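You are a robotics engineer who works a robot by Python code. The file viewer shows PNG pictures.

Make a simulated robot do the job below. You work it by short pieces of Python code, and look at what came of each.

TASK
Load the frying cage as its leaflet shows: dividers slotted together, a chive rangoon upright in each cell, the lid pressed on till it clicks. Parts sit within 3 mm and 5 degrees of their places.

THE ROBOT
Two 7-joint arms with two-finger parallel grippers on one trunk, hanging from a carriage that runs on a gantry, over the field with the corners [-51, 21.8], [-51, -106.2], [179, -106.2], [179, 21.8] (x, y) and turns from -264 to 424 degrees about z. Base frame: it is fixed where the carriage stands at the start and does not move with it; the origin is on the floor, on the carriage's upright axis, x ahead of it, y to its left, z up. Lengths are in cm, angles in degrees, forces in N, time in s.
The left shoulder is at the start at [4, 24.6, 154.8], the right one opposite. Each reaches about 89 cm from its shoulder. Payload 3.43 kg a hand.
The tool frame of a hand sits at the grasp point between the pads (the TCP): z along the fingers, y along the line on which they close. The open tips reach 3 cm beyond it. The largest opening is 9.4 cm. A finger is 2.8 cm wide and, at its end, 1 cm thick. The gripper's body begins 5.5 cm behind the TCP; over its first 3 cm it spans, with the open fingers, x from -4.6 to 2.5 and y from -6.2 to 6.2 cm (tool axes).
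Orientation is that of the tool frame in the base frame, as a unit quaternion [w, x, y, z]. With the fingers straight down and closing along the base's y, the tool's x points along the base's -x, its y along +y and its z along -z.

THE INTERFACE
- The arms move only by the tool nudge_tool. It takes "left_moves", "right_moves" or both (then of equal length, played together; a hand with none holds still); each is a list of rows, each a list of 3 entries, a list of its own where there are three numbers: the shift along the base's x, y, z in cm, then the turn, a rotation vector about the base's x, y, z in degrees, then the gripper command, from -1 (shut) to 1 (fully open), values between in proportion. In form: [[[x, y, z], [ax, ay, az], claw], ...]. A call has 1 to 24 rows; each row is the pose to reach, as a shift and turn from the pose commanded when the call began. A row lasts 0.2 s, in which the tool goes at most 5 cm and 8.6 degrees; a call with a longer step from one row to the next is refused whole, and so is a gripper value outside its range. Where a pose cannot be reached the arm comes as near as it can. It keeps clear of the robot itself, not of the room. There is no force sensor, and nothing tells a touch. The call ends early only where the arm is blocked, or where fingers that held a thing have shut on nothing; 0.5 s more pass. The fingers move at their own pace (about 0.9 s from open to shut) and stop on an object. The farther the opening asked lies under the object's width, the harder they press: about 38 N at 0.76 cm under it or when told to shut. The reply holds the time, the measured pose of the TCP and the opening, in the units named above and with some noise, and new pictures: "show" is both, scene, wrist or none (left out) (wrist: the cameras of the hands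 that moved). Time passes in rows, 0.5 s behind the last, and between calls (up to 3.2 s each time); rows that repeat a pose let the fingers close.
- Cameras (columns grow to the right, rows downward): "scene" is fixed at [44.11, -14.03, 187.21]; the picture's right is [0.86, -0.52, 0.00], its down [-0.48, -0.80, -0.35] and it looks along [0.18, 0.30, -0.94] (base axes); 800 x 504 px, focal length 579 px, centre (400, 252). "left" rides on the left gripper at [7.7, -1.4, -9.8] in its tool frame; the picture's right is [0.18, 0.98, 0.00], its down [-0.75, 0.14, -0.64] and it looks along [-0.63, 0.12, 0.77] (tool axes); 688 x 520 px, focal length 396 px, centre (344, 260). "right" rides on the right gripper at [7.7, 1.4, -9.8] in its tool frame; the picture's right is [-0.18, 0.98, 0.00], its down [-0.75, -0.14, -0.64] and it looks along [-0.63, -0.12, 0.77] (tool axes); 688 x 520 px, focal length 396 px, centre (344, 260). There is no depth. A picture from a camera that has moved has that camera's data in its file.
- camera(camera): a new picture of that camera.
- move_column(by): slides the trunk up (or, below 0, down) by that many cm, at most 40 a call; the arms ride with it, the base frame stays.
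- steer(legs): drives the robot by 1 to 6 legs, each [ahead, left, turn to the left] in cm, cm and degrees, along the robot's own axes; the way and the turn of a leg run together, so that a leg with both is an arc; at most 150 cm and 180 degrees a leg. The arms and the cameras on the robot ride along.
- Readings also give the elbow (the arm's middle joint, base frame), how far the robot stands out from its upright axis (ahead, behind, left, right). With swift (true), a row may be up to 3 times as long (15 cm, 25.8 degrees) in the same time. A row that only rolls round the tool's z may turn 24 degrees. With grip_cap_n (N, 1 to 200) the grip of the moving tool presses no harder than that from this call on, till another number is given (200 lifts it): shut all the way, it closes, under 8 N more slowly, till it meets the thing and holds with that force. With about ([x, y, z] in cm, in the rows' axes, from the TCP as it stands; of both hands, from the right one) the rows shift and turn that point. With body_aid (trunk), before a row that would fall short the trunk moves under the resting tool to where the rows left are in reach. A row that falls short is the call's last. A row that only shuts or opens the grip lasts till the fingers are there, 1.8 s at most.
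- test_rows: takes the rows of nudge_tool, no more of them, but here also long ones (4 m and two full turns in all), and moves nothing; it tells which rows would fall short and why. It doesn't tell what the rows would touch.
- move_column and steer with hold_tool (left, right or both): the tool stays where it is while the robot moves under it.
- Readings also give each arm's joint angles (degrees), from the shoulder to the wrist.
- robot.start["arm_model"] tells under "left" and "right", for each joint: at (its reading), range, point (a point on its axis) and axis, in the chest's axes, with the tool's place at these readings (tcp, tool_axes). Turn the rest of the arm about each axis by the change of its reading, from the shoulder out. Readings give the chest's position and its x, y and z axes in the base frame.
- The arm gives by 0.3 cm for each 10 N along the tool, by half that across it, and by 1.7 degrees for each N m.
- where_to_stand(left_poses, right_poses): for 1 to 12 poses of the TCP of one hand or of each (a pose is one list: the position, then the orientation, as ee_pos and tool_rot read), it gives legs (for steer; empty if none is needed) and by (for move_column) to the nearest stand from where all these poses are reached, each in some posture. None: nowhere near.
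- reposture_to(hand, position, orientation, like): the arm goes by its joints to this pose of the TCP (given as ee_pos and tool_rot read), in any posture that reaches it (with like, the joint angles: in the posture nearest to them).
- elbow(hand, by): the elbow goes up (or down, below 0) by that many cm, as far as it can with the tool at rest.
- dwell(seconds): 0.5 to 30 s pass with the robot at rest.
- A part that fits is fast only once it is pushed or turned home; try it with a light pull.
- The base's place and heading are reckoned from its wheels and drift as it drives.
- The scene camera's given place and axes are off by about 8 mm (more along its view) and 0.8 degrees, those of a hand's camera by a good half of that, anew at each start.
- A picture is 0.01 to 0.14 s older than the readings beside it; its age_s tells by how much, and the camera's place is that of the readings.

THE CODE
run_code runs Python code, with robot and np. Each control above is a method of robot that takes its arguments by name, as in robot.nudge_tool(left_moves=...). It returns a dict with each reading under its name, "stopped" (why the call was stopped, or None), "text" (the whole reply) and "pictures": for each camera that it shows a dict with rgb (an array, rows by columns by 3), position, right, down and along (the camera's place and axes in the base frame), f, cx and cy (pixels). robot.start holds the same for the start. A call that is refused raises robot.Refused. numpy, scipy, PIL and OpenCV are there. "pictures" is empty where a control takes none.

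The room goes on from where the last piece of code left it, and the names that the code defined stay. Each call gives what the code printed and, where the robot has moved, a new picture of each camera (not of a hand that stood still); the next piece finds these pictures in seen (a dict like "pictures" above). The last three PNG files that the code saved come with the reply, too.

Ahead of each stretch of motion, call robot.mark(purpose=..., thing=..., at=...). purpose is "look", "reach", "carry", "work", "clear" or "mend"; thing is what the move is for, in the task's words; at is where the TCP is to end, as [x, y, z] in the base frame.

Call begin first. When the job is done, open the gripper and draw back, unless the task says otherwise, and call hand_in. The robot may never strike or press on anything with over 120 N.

Request:
begin()

```text
The code runs in /workdir/runs/start0.
time: 0.0
left_ee_pos: [41.7, 29.02, 104.64]
left_tool_rot: [0.0, 0.0, 1.0, 0.001]
left_grip_width: 9.41
left_joint angles: [-2.2, -0.3, 6.5, 101.7, -0.1, -99.5, -6.4]
left_elbow: [5.86, 25.12, 120.73]
right_ee_pos: [52.97, -3.82, 106.88]
right_tool_rot: [0.0, 0.0, 1.0, 0.0]
right_grip_width: 9.43
right_joint angles: [22.9, -9.4, -21.0, 71.2, -0.3, -95.9, 23.2]
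right_elbow: [19.53, -17.87, 125.31]
trunk travel left (down, up): [-78.1, 0.0]
robot x, y, heading: [-0.3, 0.15, -0.2]
stands out: [58.1, 9.4, 35.1, 31.2]
chest position: [0.06, 0.05, 154.84]
chest axes: [[1.0, 0.0, 0.0], [0.0, 1.0, 0.0], [0.0, 0.0, 1.0]]
at 0 s; pictures: scene, right, left
```

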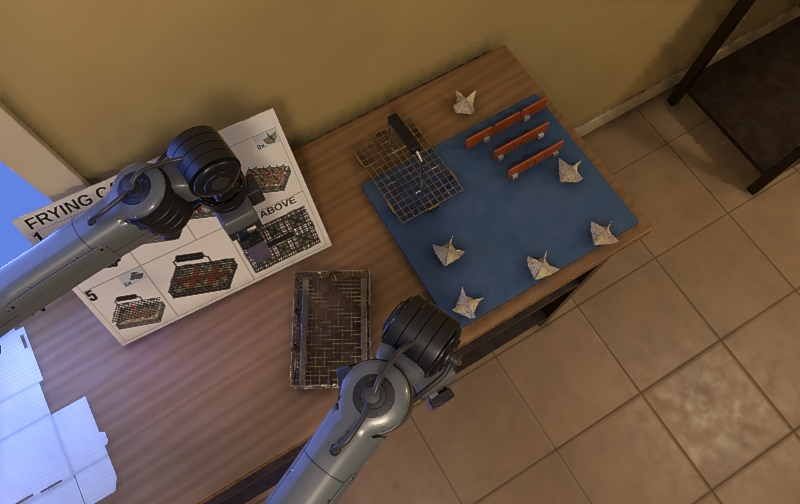

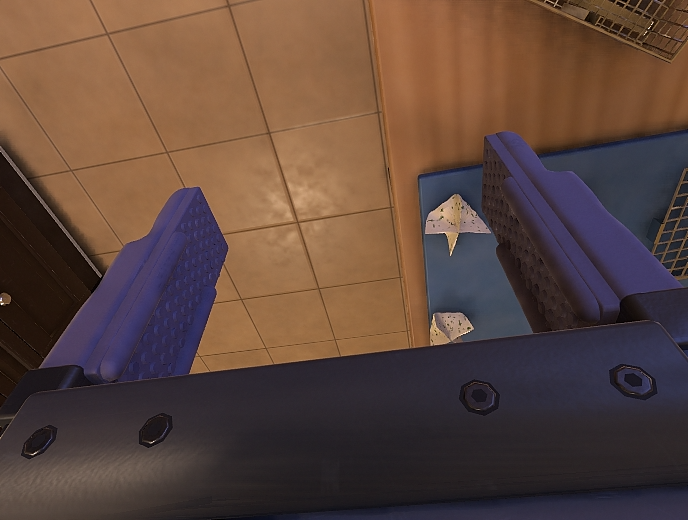

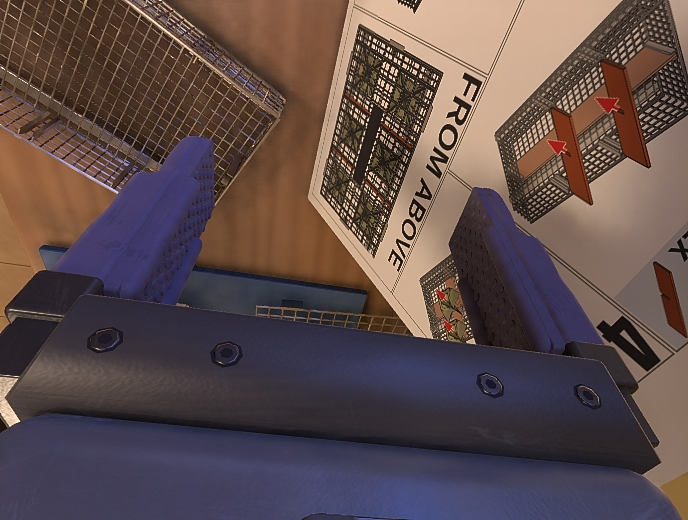

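```python
from PIL import Image
import cv2, json
print(robot.start.keys())
print(robot.start['arm_model'])
P=robot.start['pictures']
for k in P: print(k,{a:b for a,b in P[k].items() if a!='rgb'})
def crop(p,x0,y0,x1,y1,s,name):
    im=p['rgb'] if isinstance(p,dict) else p
    im=Image.fromarray(np.asarray(im,dtype=np.uint8)).crop((x0,y0,x1,y1)).resize((int((x1-x0)*s),int((y1-y0)*s)),Image.BICUBIC)
    im.save(name)
crop(P['scene'],0,90,350,360,4,'a.png')
crop(P['scene'],340,70,660,340,4,'b.png')
crop(P['scene'],270,250,400,410,7,'c.png')
```

```text
dict_keys(['stopped', 'text', 'time', 'left_ee_pos', 'left_tool_rot', 'left_grip_width', 'left_joint angles', 'left_elbow', 'right_ee_pos', 'right_tool_rot', 'right_grip_width', 'right_joint angles', 'right_elbow', 'trunk travel left (down, up)', 'robot x, y, heading', 'stands out', 'chest position', 'chest axes', 'pictures', 'arm_model'])
{'left': {'at': [-2.22, -0.27, 6.51, 101.74, -0.11, -99.51, -6.4], 'range': [[-66.0, 170.0], [-23.0, 147.0], [-147.0, 147.0], [2.0, 144.0], [-84.0, 84.0], [-115.0, 115.0], [-172.0, 172.0]], 'point': [[4.0, 17.32, 0.0], [4.0, 24.62, 0.0], [3.61, 24.57, -10.15], [5.79, 24.81, -33.97], [34.04, 28.04, -32.38], [41.7, 28.9, -31.09], [41.7, 28.9, -36.59]], 'axis': [[0.0, -1.0, 0.0], [0.9993, 0.0, -0.0387], [0.0387, 0.0048, 0.9992], [0.1135, -0.9935, 0.0003], [-0.1641, -0.0184, 0.9863], [0.1115, -0.9938, 0.0], [0.0, 0.0, 1.0]], 'slides': [False, False, False, False, False, False, False], 'tcp': [41.7, 28.9, -50.09], 'tool_axes': [[-1.0, 0.0, 0.0], [0.0, 1.0, 0.0], [0.0, 0.0, -1.0]]}, 'right': {'at': [22.94, -9.39, -21.0, 71.16, -0.29, -95.86, 23.19], 'range': [[-66.0, 170.0], [-23.0, 147.0], [-147.0, 147.0], [2.0, 144.0], [-84.0, 84.0], [-115.0, 115.0], [-172.0, 172.0]], 'point': [[4.0, -17.32, 0.0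], [4.0, -24.62, 0.0], [7.91, -22.96, -9.23], [19.65, -17.99, -29.47], [45.88, -6.9, -29.7], [53.02, -3.84, -28.9], [53.02, -3.84, -34.4]], 'axis': [[0.0, -1.0, 0.0], [-0.9209, 0.0, -0.3898], [0.3846, 0.1631, -0.9086], [0.3894, -0.9211, -0.0005], [0.0938, 0.0402, -0.9948], [0.3939, -0.9191, 0.0], [0.0, 0.0, -1.0]], 'slides': [False, False, False, False, False, False, False], 'tcp': [53.02, -3.84, -47.9], 'tool_axes': [[-1.0, -0.0001, 0.0], [-0.0001, 1.0, 0.0], [0.0, 0.0, -1.0]]}}
scene {'position': array([ 44.11, -14.03, 187.21]), 'right': array([ 0.8567, -0.5159,  0.    ]), 'down': array([-0.4828, -0.8016, -0.3526]), 'along': array([ 0.1819,  0.302 , -0.9358]), 'f': 578.8, 'cx': 400.0, 'cy': 252.0, 'age_s': 0.044}
right {'position': array([ 45.34,  -2.44, 116.67]), 'right': array([1.833e-01, 9.830e-01, 5.000e-04]), 'down': array([ 0.7527, -0.1408,  0.6431]), 'along': array([ 0.6324, -0.1175, -0.7658]), 'f': 395.9, 'cx': 344.0, 'cy': 260.0, 'age_s': 0.05}
left {'position': array([ 34.01,  27.36, 114.48]), 'right': array([-0.1836,  0.983 ,  0.    ]), 'down': array([0.7545, 0.1409, 0.641 ]), 'along': array([ 0.6301,  0.1177, -0.7675]), 'f': 395.9, 'cx': 344.0, 'cy': 260.0, 'age_s': 0.026}
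at 0 s; pictures: a.png, b.png, c.png
```

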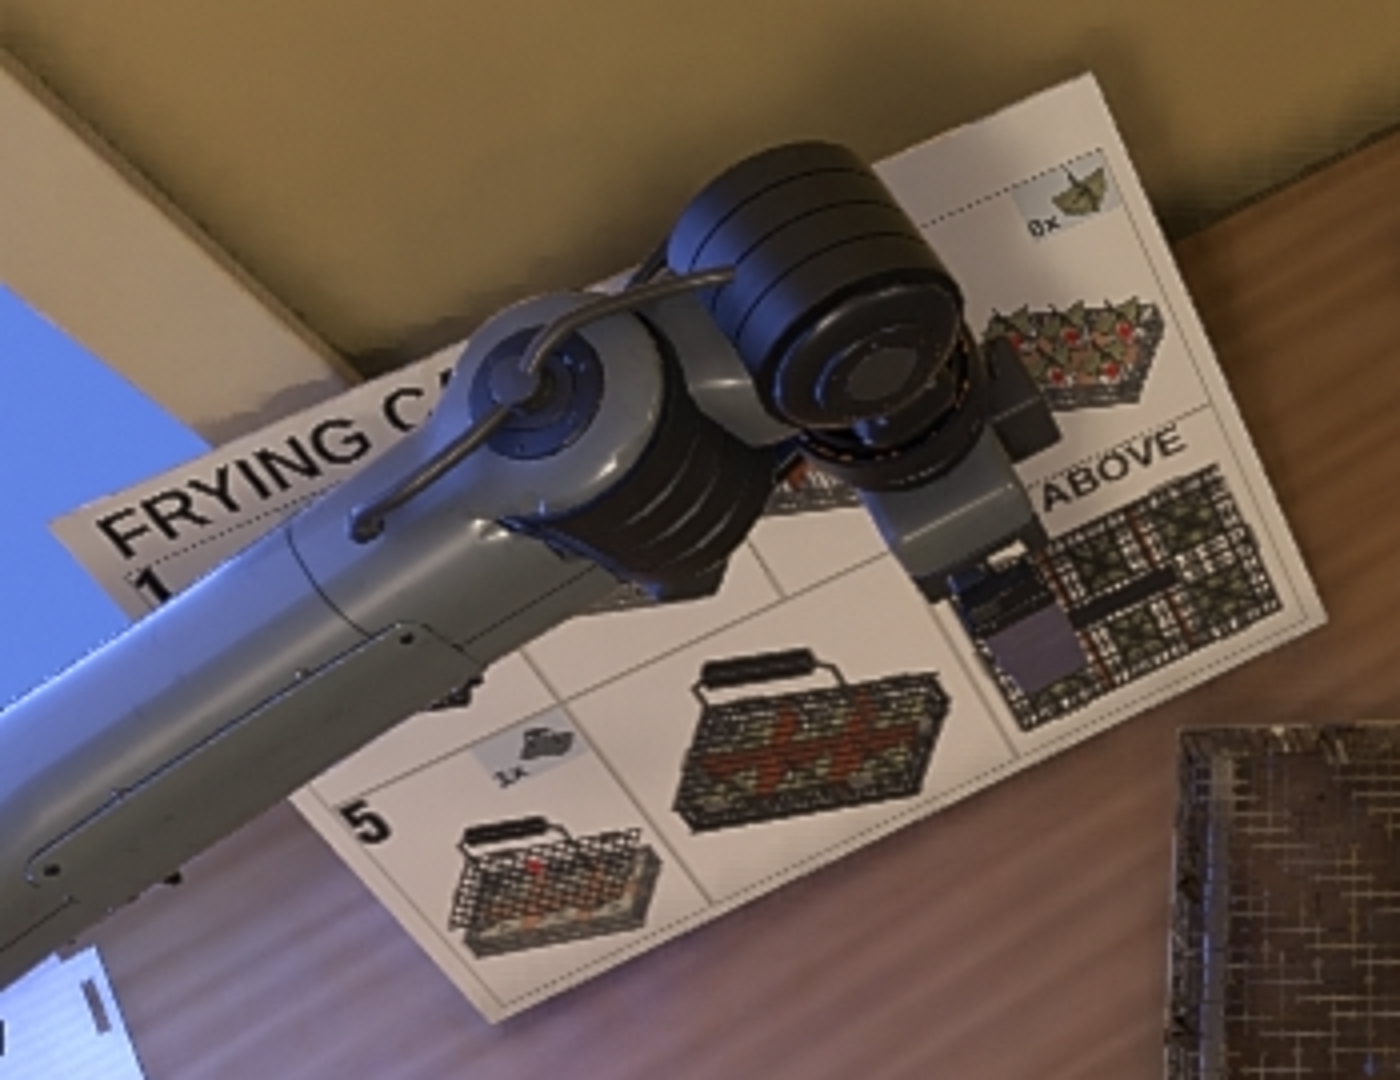

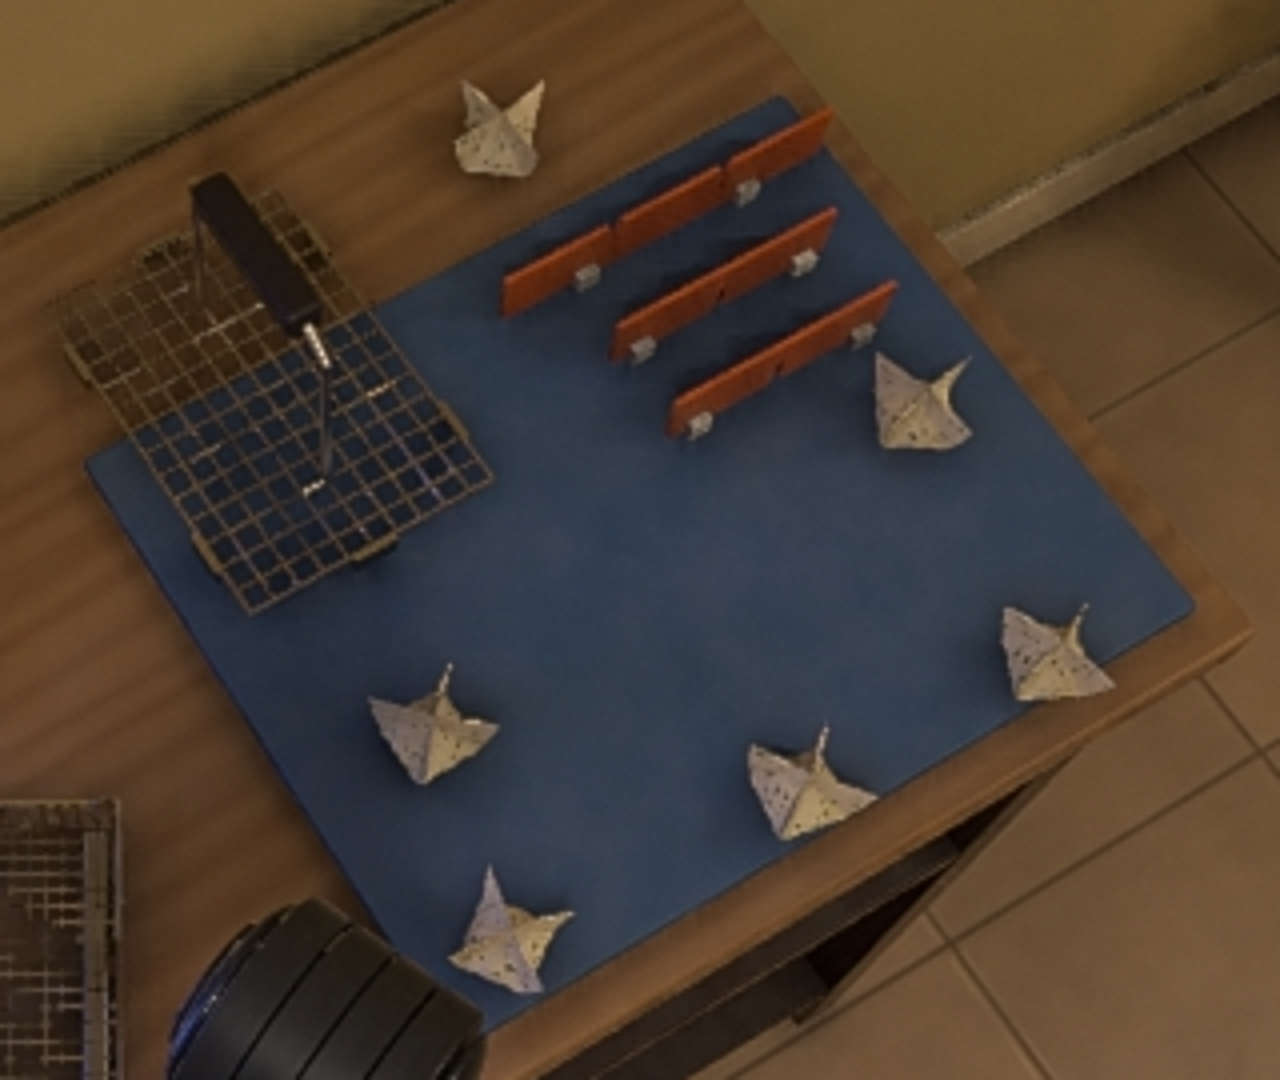

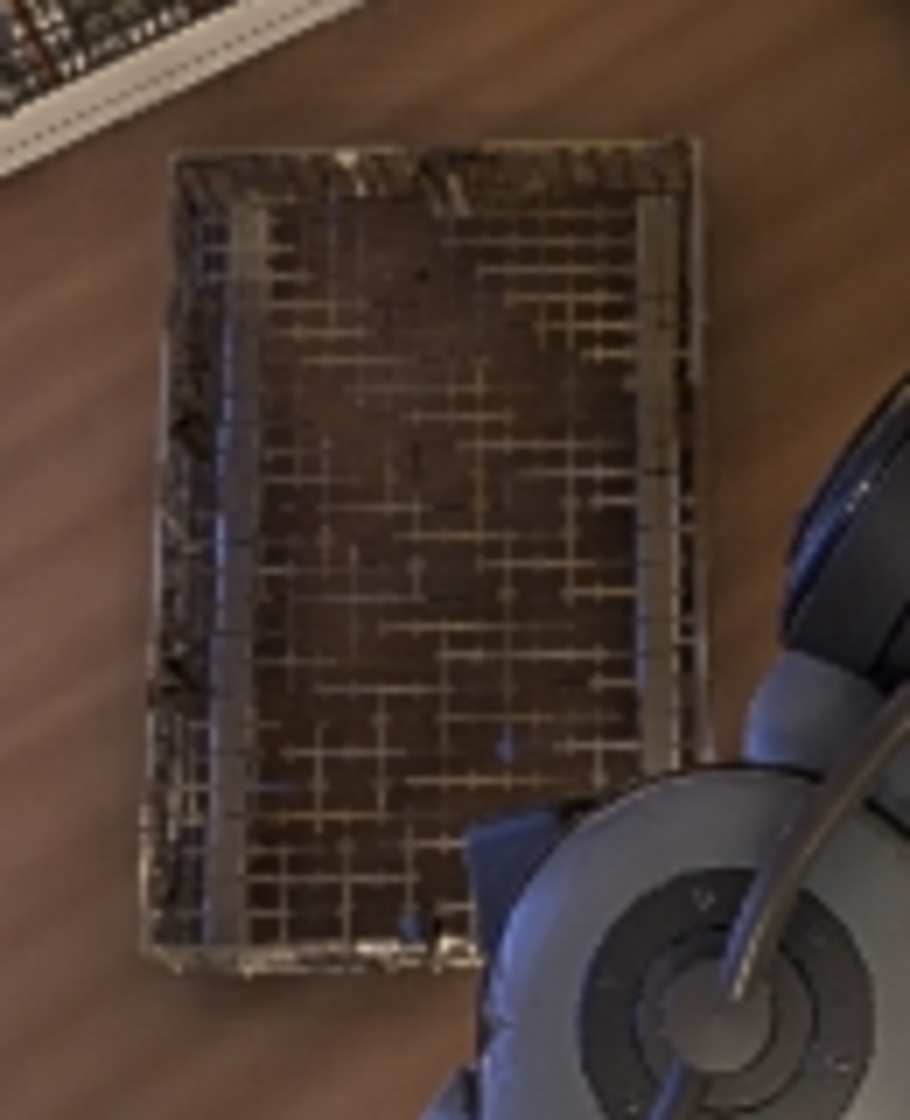

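```python
crop(P['left'],0,0,320,240,4,'a.png')
crop(P['left'],300,0,688,380,3.5,'b.png')
crop(P['right'],400,0,688,360,4,'c.png')
def ray(p,u,v):
    d=p['along']+p['right']*(u-p['cx'])/p['f']+p['down']*(v-p['cy'])/p['f']
    return np.array(p['position'],float),d/np.linalg.norm(d)
def onz(p,u,v,z):
    o,d=ray(p,u,v); return o+d*(z-o[2])/d[2]
def tri(*obs):
    A=np.zeros((3,3));b=np.zeros(3)
    for p,u,v in obs:
        o,d=ray(p,u,v); M=np.eye(3)-np.outer(d,d);A+=M;b+=M@o
    x=np.linalg.solve(A,b)
    return x,[round(float(np.linalg.norm(np.cross(x-ray(p,u,v)[0],ray(p,u,v)[1]))),2) for p,u,v in obs]
def proj(p,X):
    X=np.asarray(X,float)-p['position']
    z=X@p['along']
    return np.stack([p['cx']+p['f']*(X@p['right'])/z,p['cy']+p['f']*(X@p['down'])/z],-1)
np.set_printoptions(precision=2,suppress=True)
print('mat corner', tri((P['scene'],361.5,186),(P['left'],367,292)))
print('mat corner2', tri((P['right'],418,175),(P['left'],40,246)))
print('cage corner', tri((P['scene'],370,270.2),(P['left'],286,101),(P['right'],688,20))[0])
print('cage corner', tri((P['scene'],370,270.2),(P['left'],286,101)))
print('leaflet corner', tri((P['scene'],331.7,245.5),(P['left'],308,199)))
```

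```text
mat corner (array([65.21, 36.07, 81.81]), [0.22, 0.22])
mat corner2 (array([64.45,  1.19, 82.29]), [0.09, 0.09])
cage corner [54.86 24.2  73.97]
cage corner (array([56.96, 24.72, 59.34]), [4.15, 4.15])
leaflet corner (array([53.74, 27.69, 82.41]), [0.11, 0.11])
at 0 s; pictures: a.png, b.png, c.png
```

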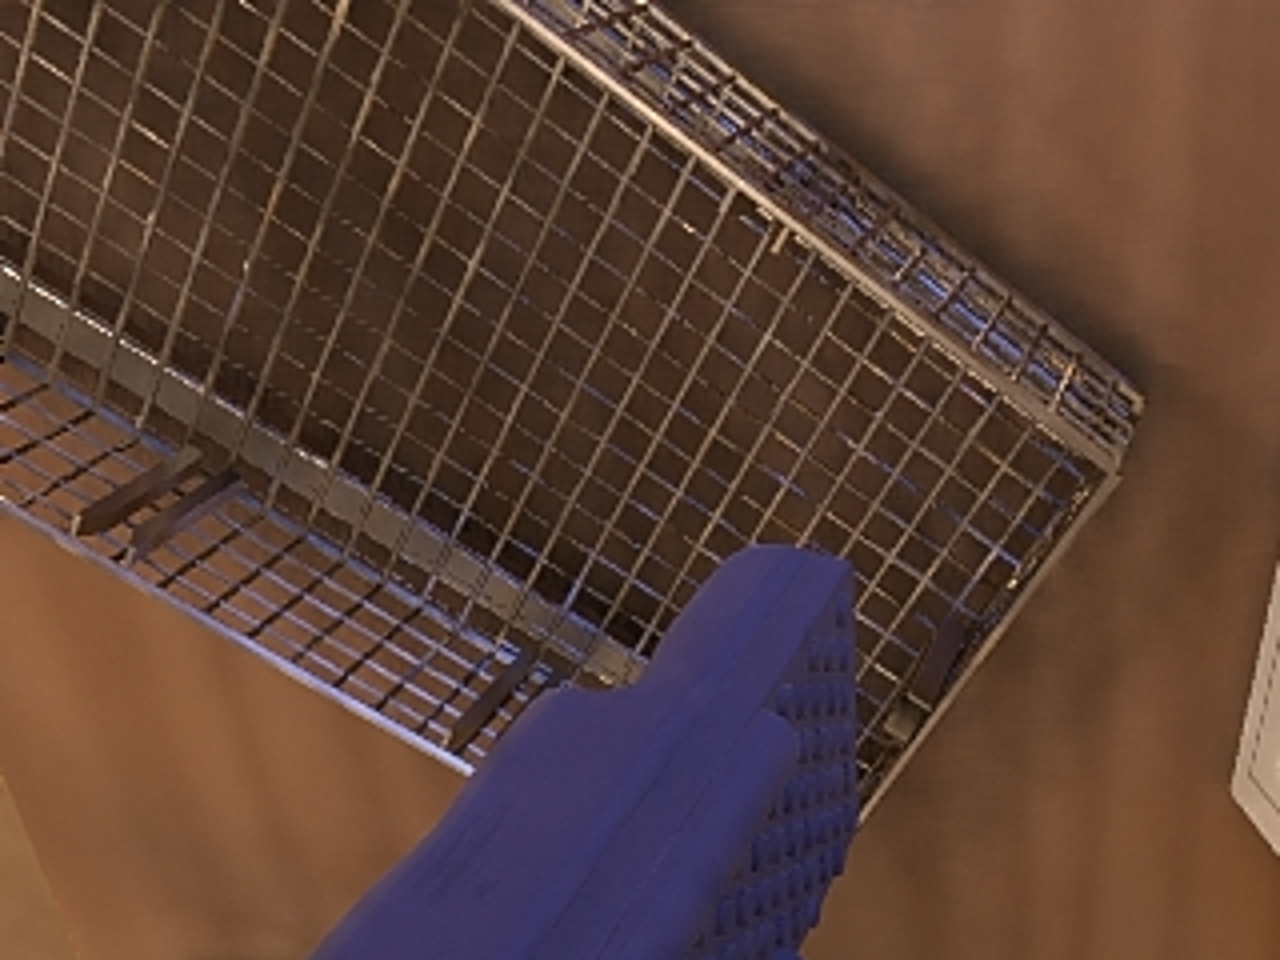

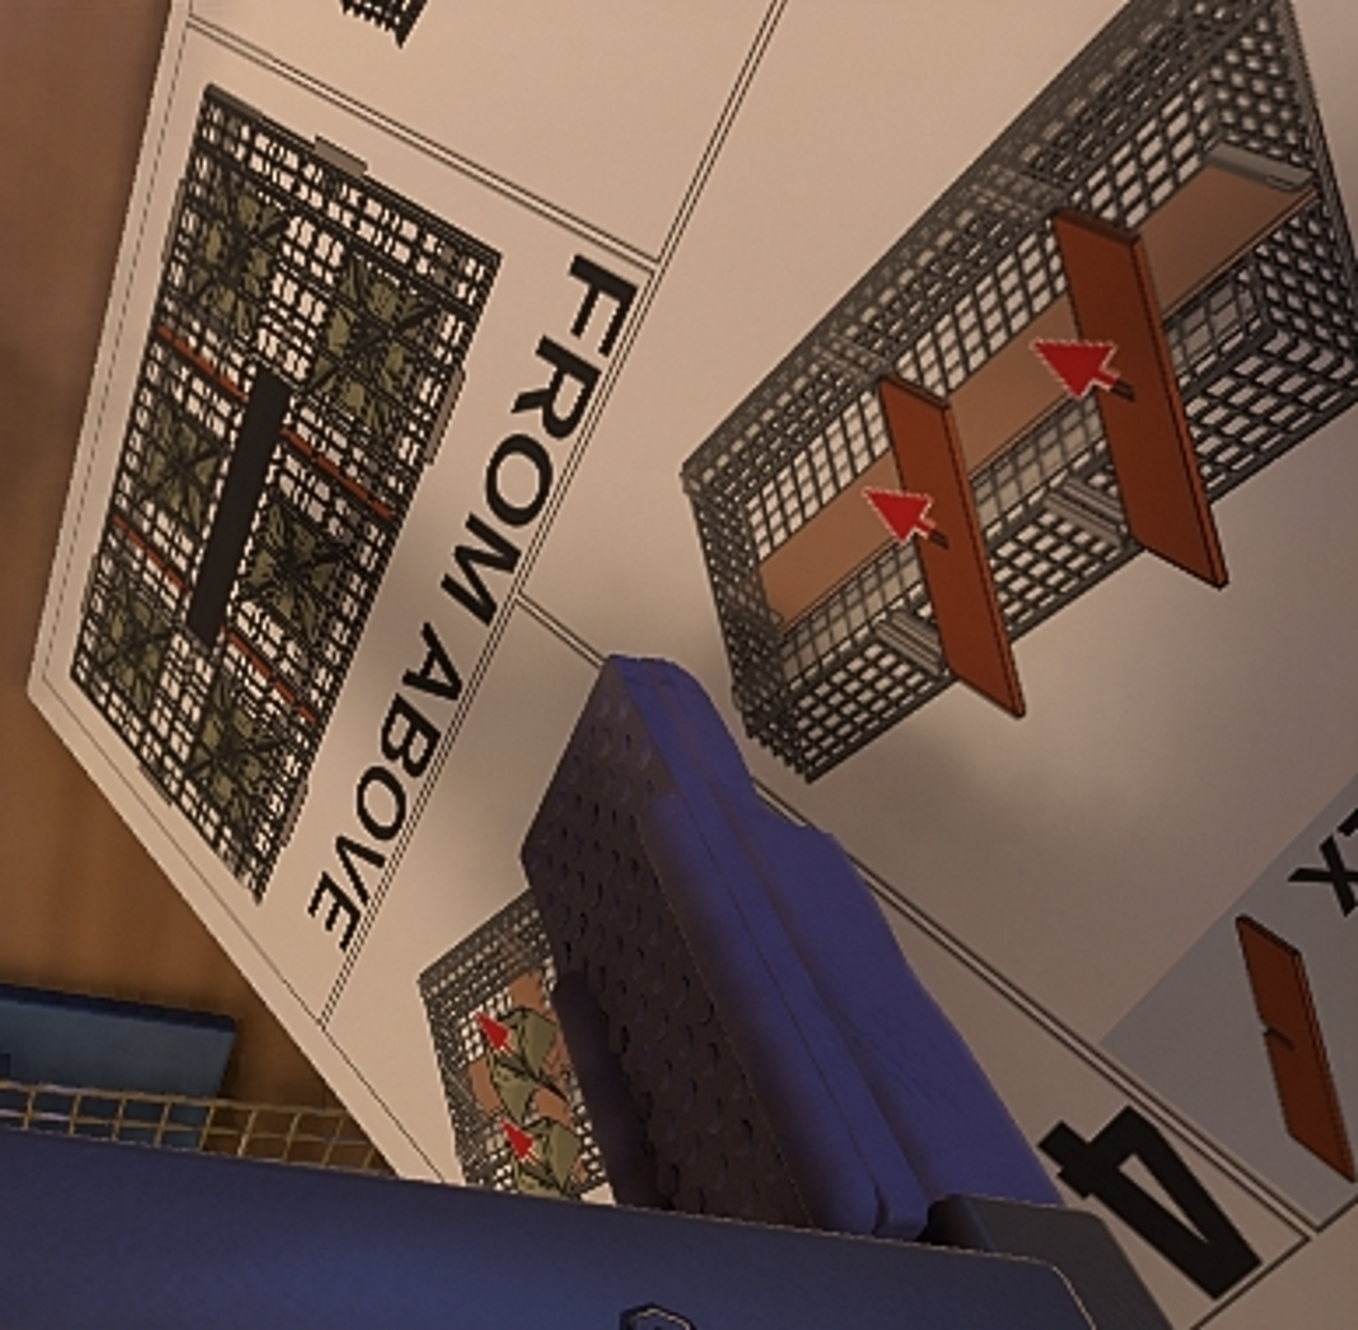

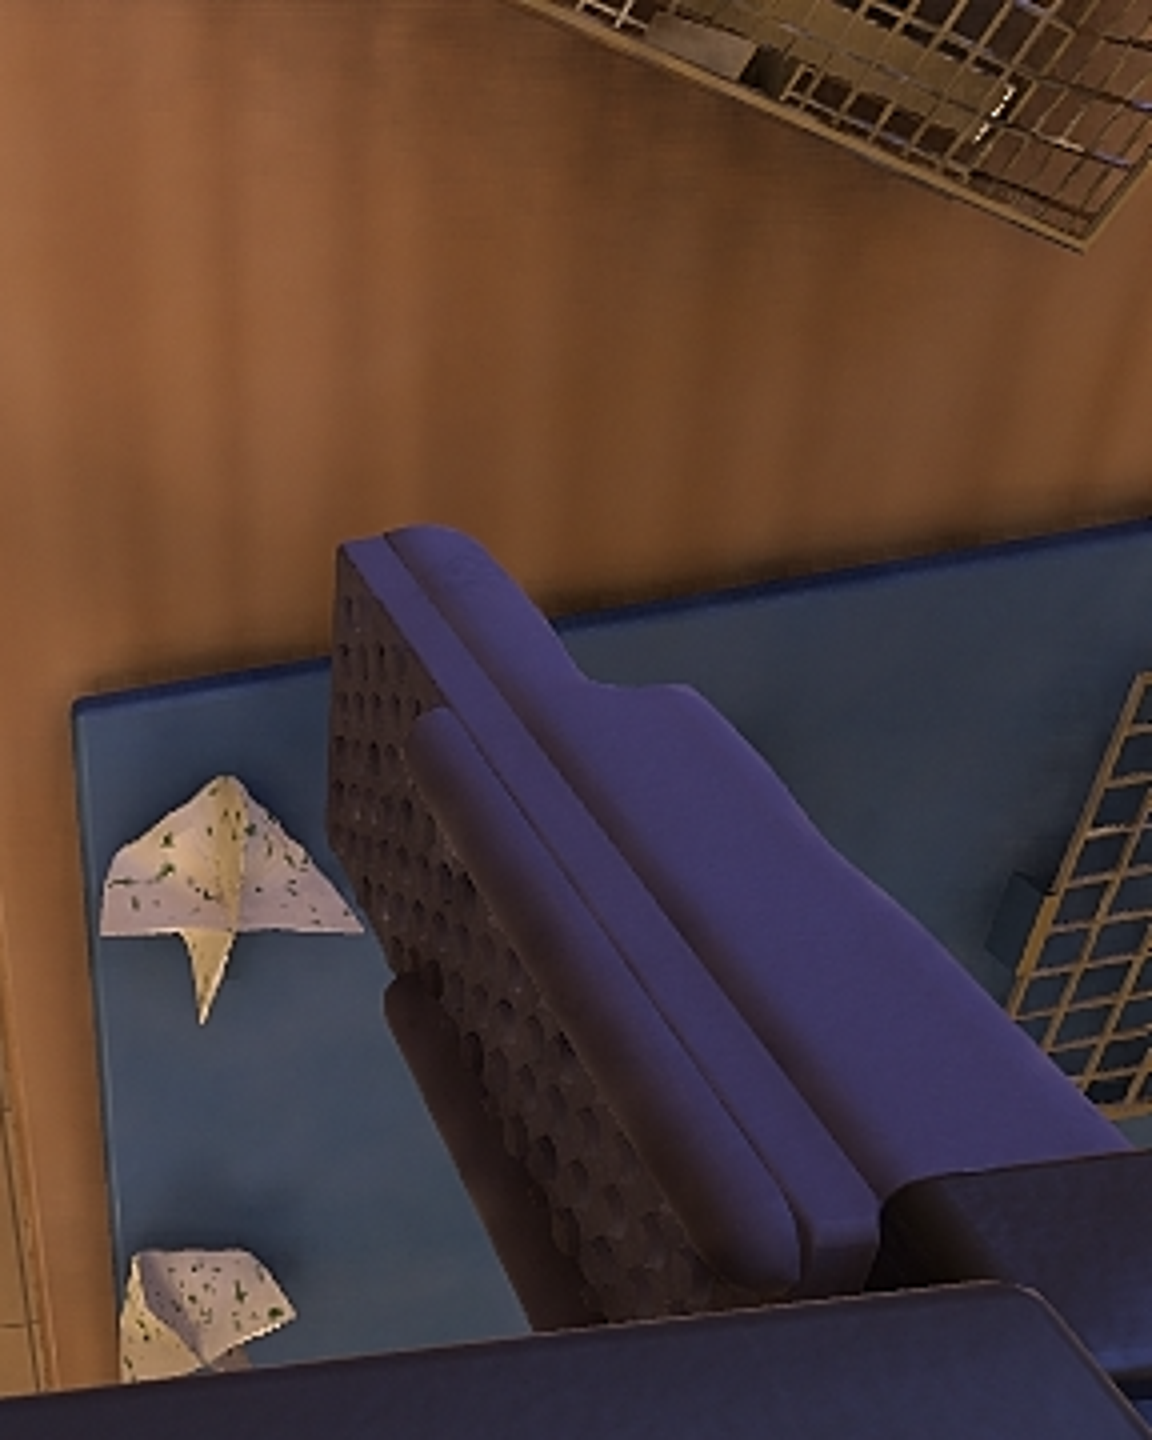

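```python
import time
t0=time.time()
r=robot.camera(camera='scene'); print(r.keys()); print(r['text']); print(time.time()-t0)
for i in range(4):
    r=robot.camera(camera='right'); print(r['text']); p=r['pictures']['right']; print(p['position'].tolist(),p['along'].tolist(),p['right'].tolist())
print(tri((P['scene'],294.5,272),(P['left'],279.5,117)))
print(tri((P['scene'],369.7,270.2),(P['right'],671,62.5)))
```

```text
dict_keys(['stopped', 'text', 'taken', 'pictures'])
taken
1.0327658653259277
taken
[45.34, -2.44, 116.67] [0.6324, -0.1175, -0.7658] [0.1833, 0.983, 0.0005]
taken
[45.34, -2.44, 116.67] [0.6324, -0.1175, -0.7658] [0.1833, 0.983, 0.0005]
taken
[45.34, -2.44, 116.67] [0.6324, -0.1175, -0.7658] [0.1833, 0.983, 0.0005]
taken
[45.34, -2.44, 116.67] [0.6324, -0.1175, -0.7658] [0.1833, 0.983, 0.0005]
(array([44.93, 24.88, 86.74]), [0.19, 0.19])
(array([56.76, 18.31, 86.94]), [0.3, 0.3])
at 0 s; pictures: none, as the robot has not moved
```

```python
def grab(cam,n=4):
    ps=[robot.camera(camera=cam)['pictures'][cam] for i in range(n)]
    p=dict(ps[0]); st=np.stack([q['rgb'].astype(np.float32) for q in ps]); p['rgb']=st.mean(0); p['std']=float(st.std(0).mean())
    return p
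S0=grab('scene',8); L0=grab('left',4); R0=grab('right',4)
print(S0['std'],L0['std'],R0['std'])
def ortho(p,x0,x1,y0,y1,z,s,name=None,gain=1.0,grid=5):
    xs=np.arange(x0,x1,1/s); ys=np.arange(y1,y0,-1/s)
    X,Y=np.meshgrid(xs,ys); uv=proj(p,np.stack([X,Y,np.full_like(X,z)],-1)).astype(np.float32)-0.5
    im=cv2.remap(np.asarray(p['rgb'],np.float32),uv[...,0],uv[...,1],cv2.INTER_CUBIC)
    im=np.clip(im*gain,0,255).astype(np.uint8)
    if grid:
        for x in np.arange(np.ceil(x0/grid)*grid,x1,grid):
            cv2.putText(im,'%g'%x,(int((x-x0)*s)+2,12),0,0.45,(255,255,0),1)
            for y in np.arange(np.ceil(y0/grid)*grid,y1,grid):
                cv2.drawMarker(im,(int(round((x-x0)*s)),int(round((y1-y)*s))),(0,255,0),0,7,1)
        for y in np.arange(np.ceil(y0/grid)*grid,y1,grid): cv2.putText(im,'%g'%y,(2,int((y1-y)*s)-2),0,0.45,(255,255,0),1)
    if name: Image.fromarray(im).save(name)
    return im
ortho(S0,60,115,-5,52,86,22,'a.png',1.5)
ortho(S0,28,62,-3,30,86.8,30,'b.png',1.8)
ortho(L0,28,62,-3,30,86.8,30,'c.png',1.3)
```

```text
0.6922696828842163 1.6892820596694946 1.8708748817443848
at 0 s; pictures: a.png, b.png, c.png
```

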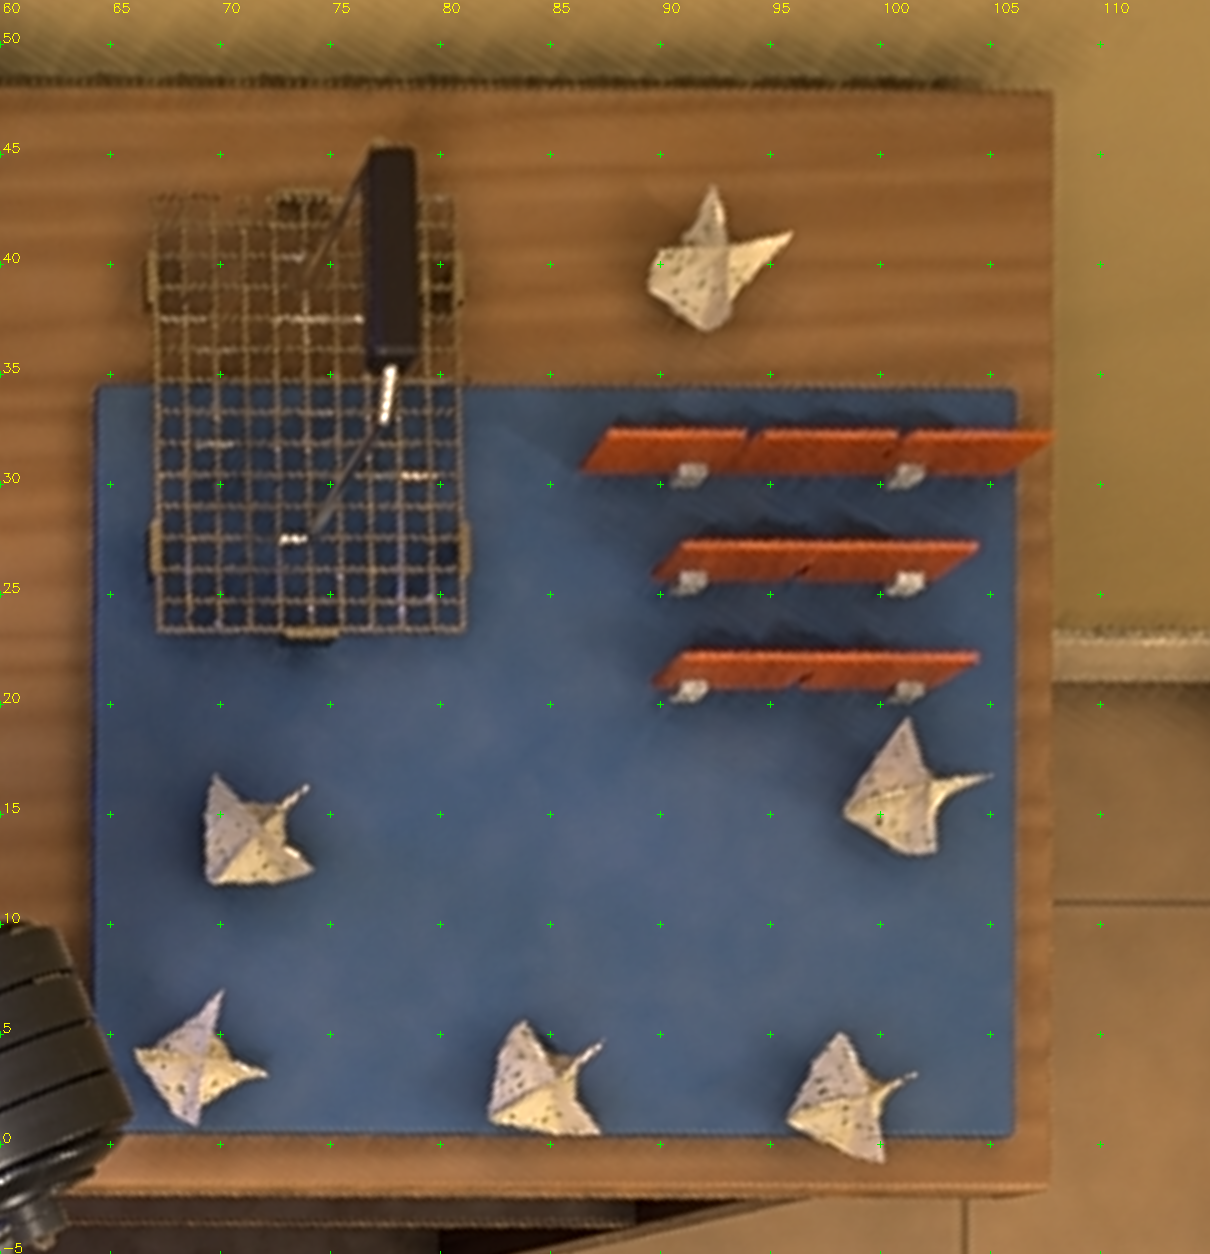

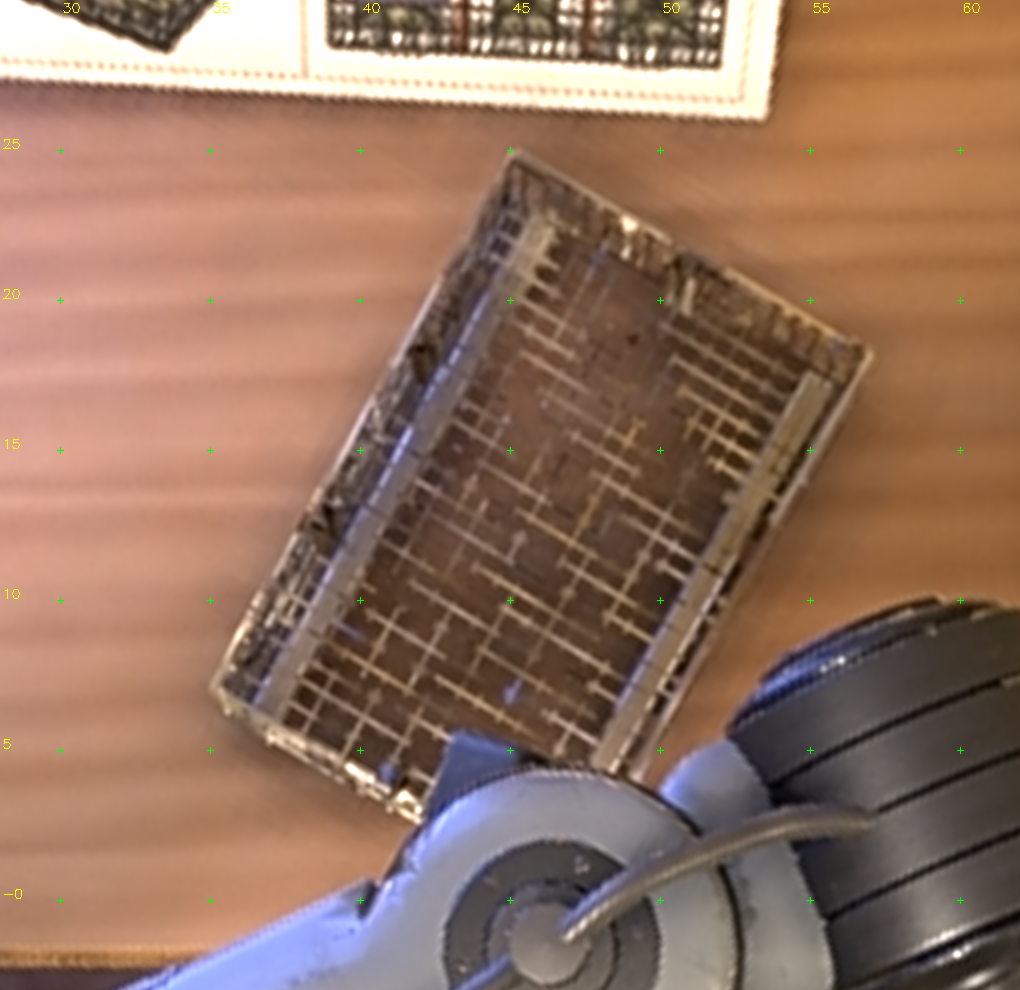

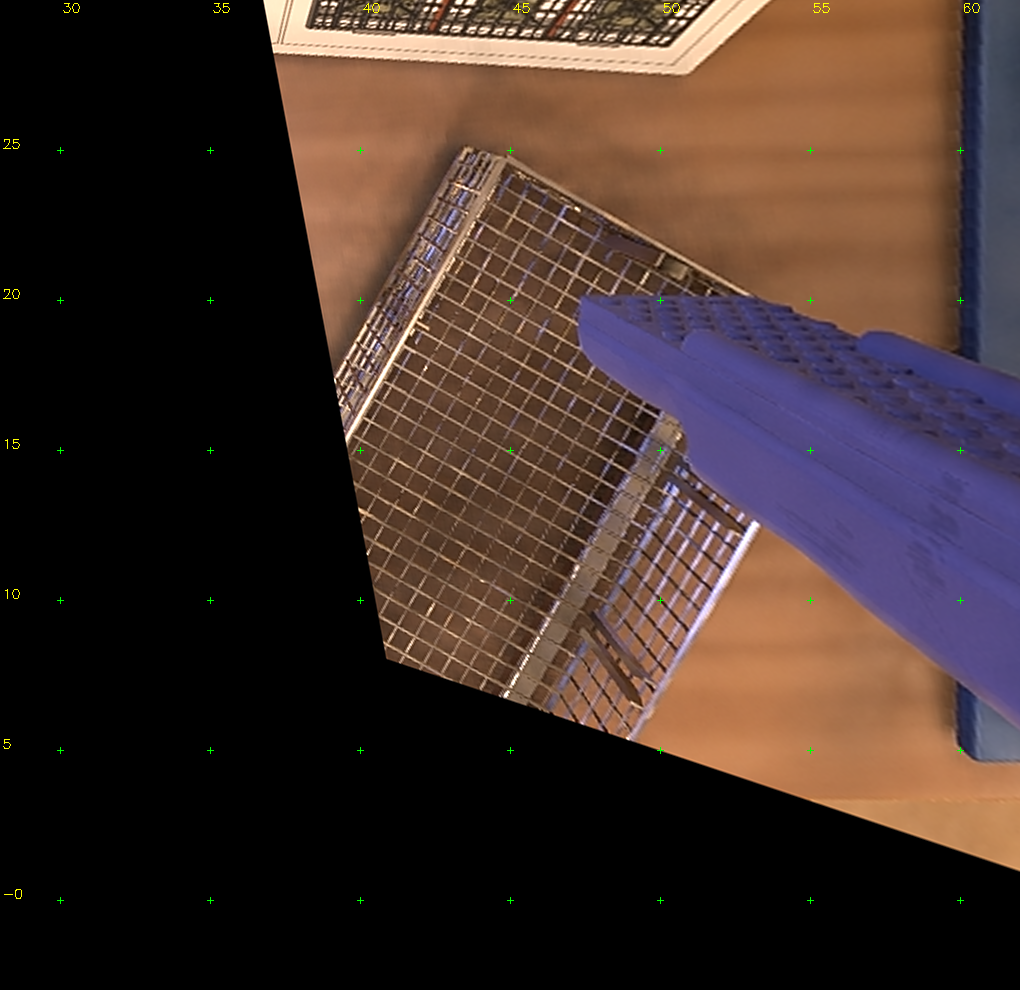

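```python
from scipy.spatial.transform import Rotation as Rot, Slerp
from scipy.optimize import least_squares
AM=robot.start['arm_model']
def Rz(a): return Rot.from_euler('z',a,degrees=True).as_matrix()
def Ry(a): return Rot.from_euler('y',a,degrees=True).as_matrix()
def Rx(a): return Rot.from_euler('x',a,degrees=True).as_matrix()
D0=np.diag([-1.,1,-1])
def Rtool(psi,tilt=0): return Rz(psi)@Ry(-tilt)@D0
def quat(R): q=Rot.from_matrix(R).as_quat(); return [float(q[3]),float(q[0]),float(q[1]),float(q[2])]
def q2R(q): return Rot.from_quat([q[1],q[2],q[3],q[0]]).as_matrix()
def fk(h,q,pts=False):
    m=AM[h];R=np.eye(3);t=np.zeros(3);PP=[]
    for i in range(7):
        a=np.array(m['axis'][i]);a/=np.linalg.norm(a);p=np.array(m['point'][i])
        PP.append(R@p+t)
        Ri=Rot.from_rotvec(a*np.radians(q[i]-m['at'][i])).as_matrix()
        t=t+R@(p-Ri@p);R=R@Ri
    out=(R@np.array(m['tcp'])+t,R@np.array(m['tool_axes']).T)
    return out+(PP,) if pts else out
def ik(h,pos,R,chest,head,q0=None):
    m=AM[h];q0=np.array(m['at'] if q0 is None else q0);rg=np.array(m['range'])
    pc=Rz(-head)@(np.array(pos)-chest);Rc=Rz(-head)@R
    def f(q):
        p,Rr=fk(h,q);return np.r_[p-pc,np.degrees(Rot.from_matrix(Rr@Rc.T).as_rotvec())*0.5,0.002*(q-q0)*np.array([1,1,1,1,1,1,.3])]
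    s=least_squares(f,q0,bounds=(rg[:,0]+2,rg[:,1]-2));return s.x,np.linalg.norm(s.fun[:6]),Rz(head)@fk(h,s.x,True)[2][3]+chest
chest=np.array([55,-20,140.])
for pos,psi in [((97.7,32.4,87),0),((97.7,32.4,100),0),((46,12.6,88),60.5),((46,12.6,104),60.5),((46,12.6,88),-29.5),((92,40,86),45),((92,40,98),45),((69,3.5,86),35),((69,3.5,100),35),((84,2.5,100),70),((74,33,104),90)]:
    q,e,el=ik('right',pos,Rtool(psi),chest,90);print(pos,psi,q.round(),round(e,2),el)
for hd in (0,10,20,30,40):
  for tilt in (30,45):
    pos=np.array([46,12.6,100])-29*Rz(hd)[:,0]
    q,e,el=ik('left',pos,Rtool(hd-5,tilt),chest,90);print(hd,tilt,pos,q.round(),round(e,2),el)
print('leaflet', tri((P['scene'],1210/4,90+405/4),(P['left'],300+325/3.5,1028/3.5)))
```

```text
(97.7, 32.4, 87) 0 [ 21.   7.  18.  67.   8. -89.  62.] 0.0 [ 84.74  -1.17 109.81]
(97.7, 32.4, 100) 0 [  22.   10.   14.   85.   12. -109.   61.] 0.0 [ 86.43  -0.8  110.34]
(46, 12.6, 88) 60.5 [  5.  -6. -49.  87.  -3. -95.  81.] 0.0 [ 73.57 -10.92 106.91]
(46, 12.6, 104) 60.5 [   7.   -9.  -49.  106.   -0. -113.   79.] 2.83 [ 72.21  -9.69 107.4 ]
(46, 12.6, 88) -29.5 [  5.  -6. -50.  87.   3. -95. 167.] 0.0 [ 73.64 -10.84 106.91]
(92, 40, 86) 45 [ 35.   7.  10.  44.   0. -80.  32.] 0.0 [ 84.41   5.8  114.33]
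(92, 40, 98) 45 [  33.    7.    8.   67.    7. -101.   27.] 0.0 [ 84.27   4.81 113.49]
(69, 3.5, 86) 35 [-26.  14. -26. 118.   3. -89.  82.] 0.0 [ 86.38 -28.06 108.92]
(69, 3.5, 100) 35 [ -24.   12.  -26.  139.   -1. -112.   84.] 0.0 [ 85.38 -27.03 108.34]
(84, 2.5, 100) 70 [ -29.   33.  -17.  142.   56. -112.   -2.] 0.02 [ 97.16 -27.66 113.28]
(74, 33, 104) 90 [  21.   -2.   -6.   94.    0. -113.    7.] 1.53 [ 77.91  -1.03 109.5 ]
0 30 [ 17.   12.6 100. ] [   5.  -21.   48.  115.    2. -113. -142.] 8.79 [ 40.36 -11.02 107.86]
0 45 [ 17.   12.6 100. ] [  12.  -21.   55.  105.    5. -113. -148.] 13.4 [ 40.12  -7.36 108.57]
10 30 [ 17.44   7.56 100.  ] [  -6.  -21.   41.  124.   20. -113. -146.] 8.12 [ 40.6  -16.89 107.57]
10 45 [ 17.44   7.56 100.  ] [   1.  -21.   46.  114.   27. -113. -155.] 13.23 [ 40.41 -13.37 107.6 ]
20 30 [ 18.75   2.68 100.  ] [ -18.  -21.   34.  132.   39. -113. -148.] 7.17 [ 40.91 -23.32 108.49]
20 45 [ 18.75   2.68 100.  ] [ -16.  -21.   31.  129.   51. -113. -157.] 12.72 [ 41.   -22.45 108.33]
30 30 [ 20.89  -1.9  100.  ] [ -29.  -21.   27.  140.   55. -113. -150.] 5.69 [ 41.21 -29.08 110.52]
30 45 [ 20.89  -1.9  100.  ] [ -29.  -21.   22.  140.   68. -113. -157.] 11.37 [ 41.43 -29.16 110.64]
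40 30 [ 23.78  -6.04 100.  ] [ -36.  -21.   23.  142.   74. -113. -157.] 4.23 [ 41.38 -32.44 112.32]
40 45 [ 23.78  -6.04 100.  ] [ -35.  -21.   18.  142.   82. -113. -160.] 9.81 [ 41.61 -32.08 112.21]
leaflet (array([53.2 , 34.68, 94.24]), [0.19, 0.19])
at 0 s; pictures: none, as the robot has not moved
```

```python
chest=np.array([58,-24,146.]);hd=105
for pos,psi in [((97.7,32.4,87),180),((97.7,32.4,100),180),((46,12.6,88),240.5),((46,12.6,104),240.5),((46,12.6,88),150.5),((93,41,85),135),((92,40,98),135),((69,3.5,86),125),((69,3.5,100),125),((84,2.5,100),160),((84,2.5,85),160),((74,33,104),90)]:
    q,e,el=ik('right',pos,Rtool(psi),chest,hd);print(pos,psi,q.round(),round(e,2),el)
for tilt in (30,45):
    pos=np.array([18,8.8,100])
    q,e,el=ik('left',pos,Rtool(3,tilt),chest,hd);print(tilt,pos,q.round(),round(e,2),el)
def arc(a,l,th,s):
    t=np.radians(th);u=t*s;return np.array([[np.sin(u),-(1-np.cos(u))],[1-np.cos(u),np.sin(u)]])@np.array([a,l])/t
t=np.radians(hd);al=np.linalg.solve(np.array([[np.sin(t),-(1-np.cos(t))],[1-np.cos(t),np.sin(t)]])/t,[58,-24]);print(al)
for s in np.linspace(0,1,11):
    c=arc(*al,hd,s);print(c,c+Rz(hd*s)[:2,:2]@[41.7,29],c+Rz(hd*s)[:2,:2]@[53,-3.8])
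print(robot.where_to_stand(right_poses=[list(p)+quat(Rtool(ps)) for p,ps in [((97.7,32.4,87),180),((46,12.6,88),240.5),((93,41,85),135),((69,3.5,86),125),((74,33,104),90)]])['text'])
```

```text
(97.7, 32.4, 87) 180 [  15.   12.   34.   61.   -8.  -80. -103.] 0.0 [ 86.31  -0.74 115.07]
(97.7, 32.4, 100) 180 [  14.   11.   32.   84.    5. -102. -114.] 0.0 [ 85.55  -1.45 114.65]
(46, 12.6, 88) 240.5 [  7.  -4. -36.  77. -12. -85. -87.] 0.0 [ 74.81  -8.35 112.94]
(46, 12.6, 104) 240.5 [   6.   -8.  -34.  101.   -9. -111.  -92.] 0.0 [ 72.86  -9.53 113.18]
(46, 12.6, 88) 150.5 [  7.  -5. -37.  77.  -5. -86.  -3.] 0.0 [ 74.65  -8.77 112.91]
(93, 41, 85) 135 [ 40.  20.  19.  18.  -4. -62. -53.] 0.01 [ 86.74  11.27 123.75]
(92, 40, 98) 135 [ 25.  12.  24.  66.   3. -94. -59.] 0.0 [ 84.52   4.54 117.57]
(69, 3.5, 86) 125 [-28.  10. -17. 108.  -2. -79.   1.] 0.0 [ 88.76 -25.2  114.98]
(69, 3.5, 100) 125 [ -30.   10.  -16.  132.   -1. -100.   -1.] 0.0 [ 89.18 -26.42 115.57]
(84, 2.5, 100) 160 [-39. -13.  17. 137.   7. -96. -84.] 0.0 [ 78.86 -33.33 118.23]
(84, 2.5, 85) 160 [-34. -13.  21. 110.  -8. -74. -72.] 0.0 [ 78.92 -31.   116.73]
(74, 33, 104) 90 [  15.    3.    4.   93.    6. -109.    4.] 0.0 [ 79.69  -1.67 114.22]
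30 [ 18.    8.8 100. ] [  14.  -16.   38.   95.    0. -113. -134.] 3.11 [ 38.   -14.69 114.47]
45 [ 18.    8.8 100. ] [  22.  -17.   50.   83.    0. -113. -139.] 6.8 [ 36.88 -10.82 116.04]
[ 18.79 -70.02]
[0. 0.] [41.7 29. ] [53.  -3.8]
[ 2.51 -6.79] [38.23 29.32] [55.31 -0.87]
[  6.21 -13.01] [34.75 29.01] [57.05  2.43]
[ 10.99 -18.45] [31.39 28.06] [58.16  6.  ]
[ 16.67 -22.93] [28.26 26.52] [58.6   9.71]
[ 23.08 -26.3 ] [25.46 24.44] [58.36 13.43]
[ 30.   -28.45] [23.09 21.88] [57.44 17.05]
[ 37.19 -29.29] [21.22 18.93] [55.88 20.44]
[ 44.41 -28.82] [19.93 15.69] [53.73 23.49]
[ 51.43 -27.03] [19.24 12.26] [51.06 26.1 ]
[ 58. -24.] [19.2   8.77] [47.95 28.18]
legs: [[60.0, 21.51, 0.0], [0.0, 0.0, 15.0]]
by: -20.0
at 0 s; pictures: scene
```

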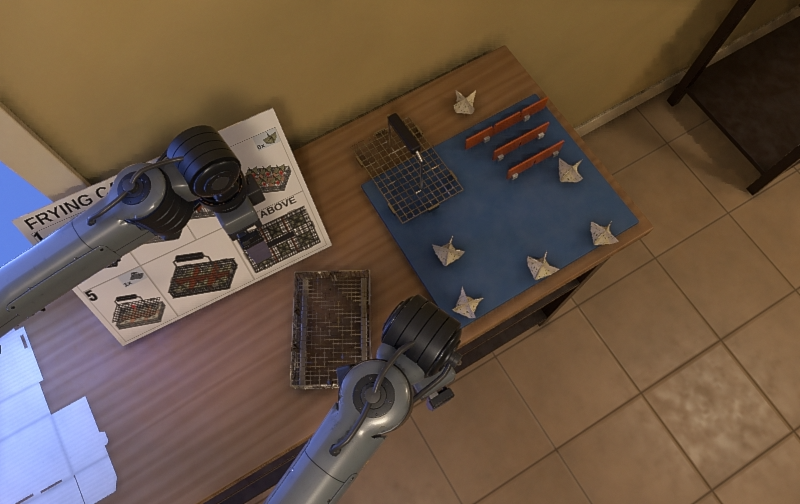

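```python
robot.mark(purpose='reach',thing='long divider',at=[48,28.2,106.9])
r=robot.steer(legs=[[18.8,-70.0,105]]);print(r['text'])
last=r
```

```text
time: 4.8
left_ee_pos: [17.71, 9.22, 104.68]
left_tool_rot: [0.0, 0.797, -0.604, 0.0]
left_grip_width: 9.41
left_joint angles: [-2.2, -0.3, 6.5, 101.7, -0.1, -99.5, -6.4]
left_elbow: [31.29, -24.17, 120.81]
right_ee_pos: [46.11, 28.97, 106.94]
right_tool_rot: [-0.001, 0.797, -0.604, 0.0]
right_grip_width: 9.43
right_joint angles: [22.9, -9.4, -21.0, 71.2, -0.3, -95.9, 23.2]
right_elbow: [68.51, 0.54, 125.32]
trunk travel left (down, up): [-78.1, 0.0]
robot x, y, heading: [56.47, -23.02, 105.9]
stands out: [58.1, 9.4, 35.1, 31.2]
chest position: [56.68, -23.1, 154.84]
chest axes: [[-0.2698, 0.9629, 0.0001], [-0.9629, -0.2698, 0.0002], [0.0003, 0.0, 1.0]]
cut short: leg 1
at 5 s; pictures: scene, right, left
```

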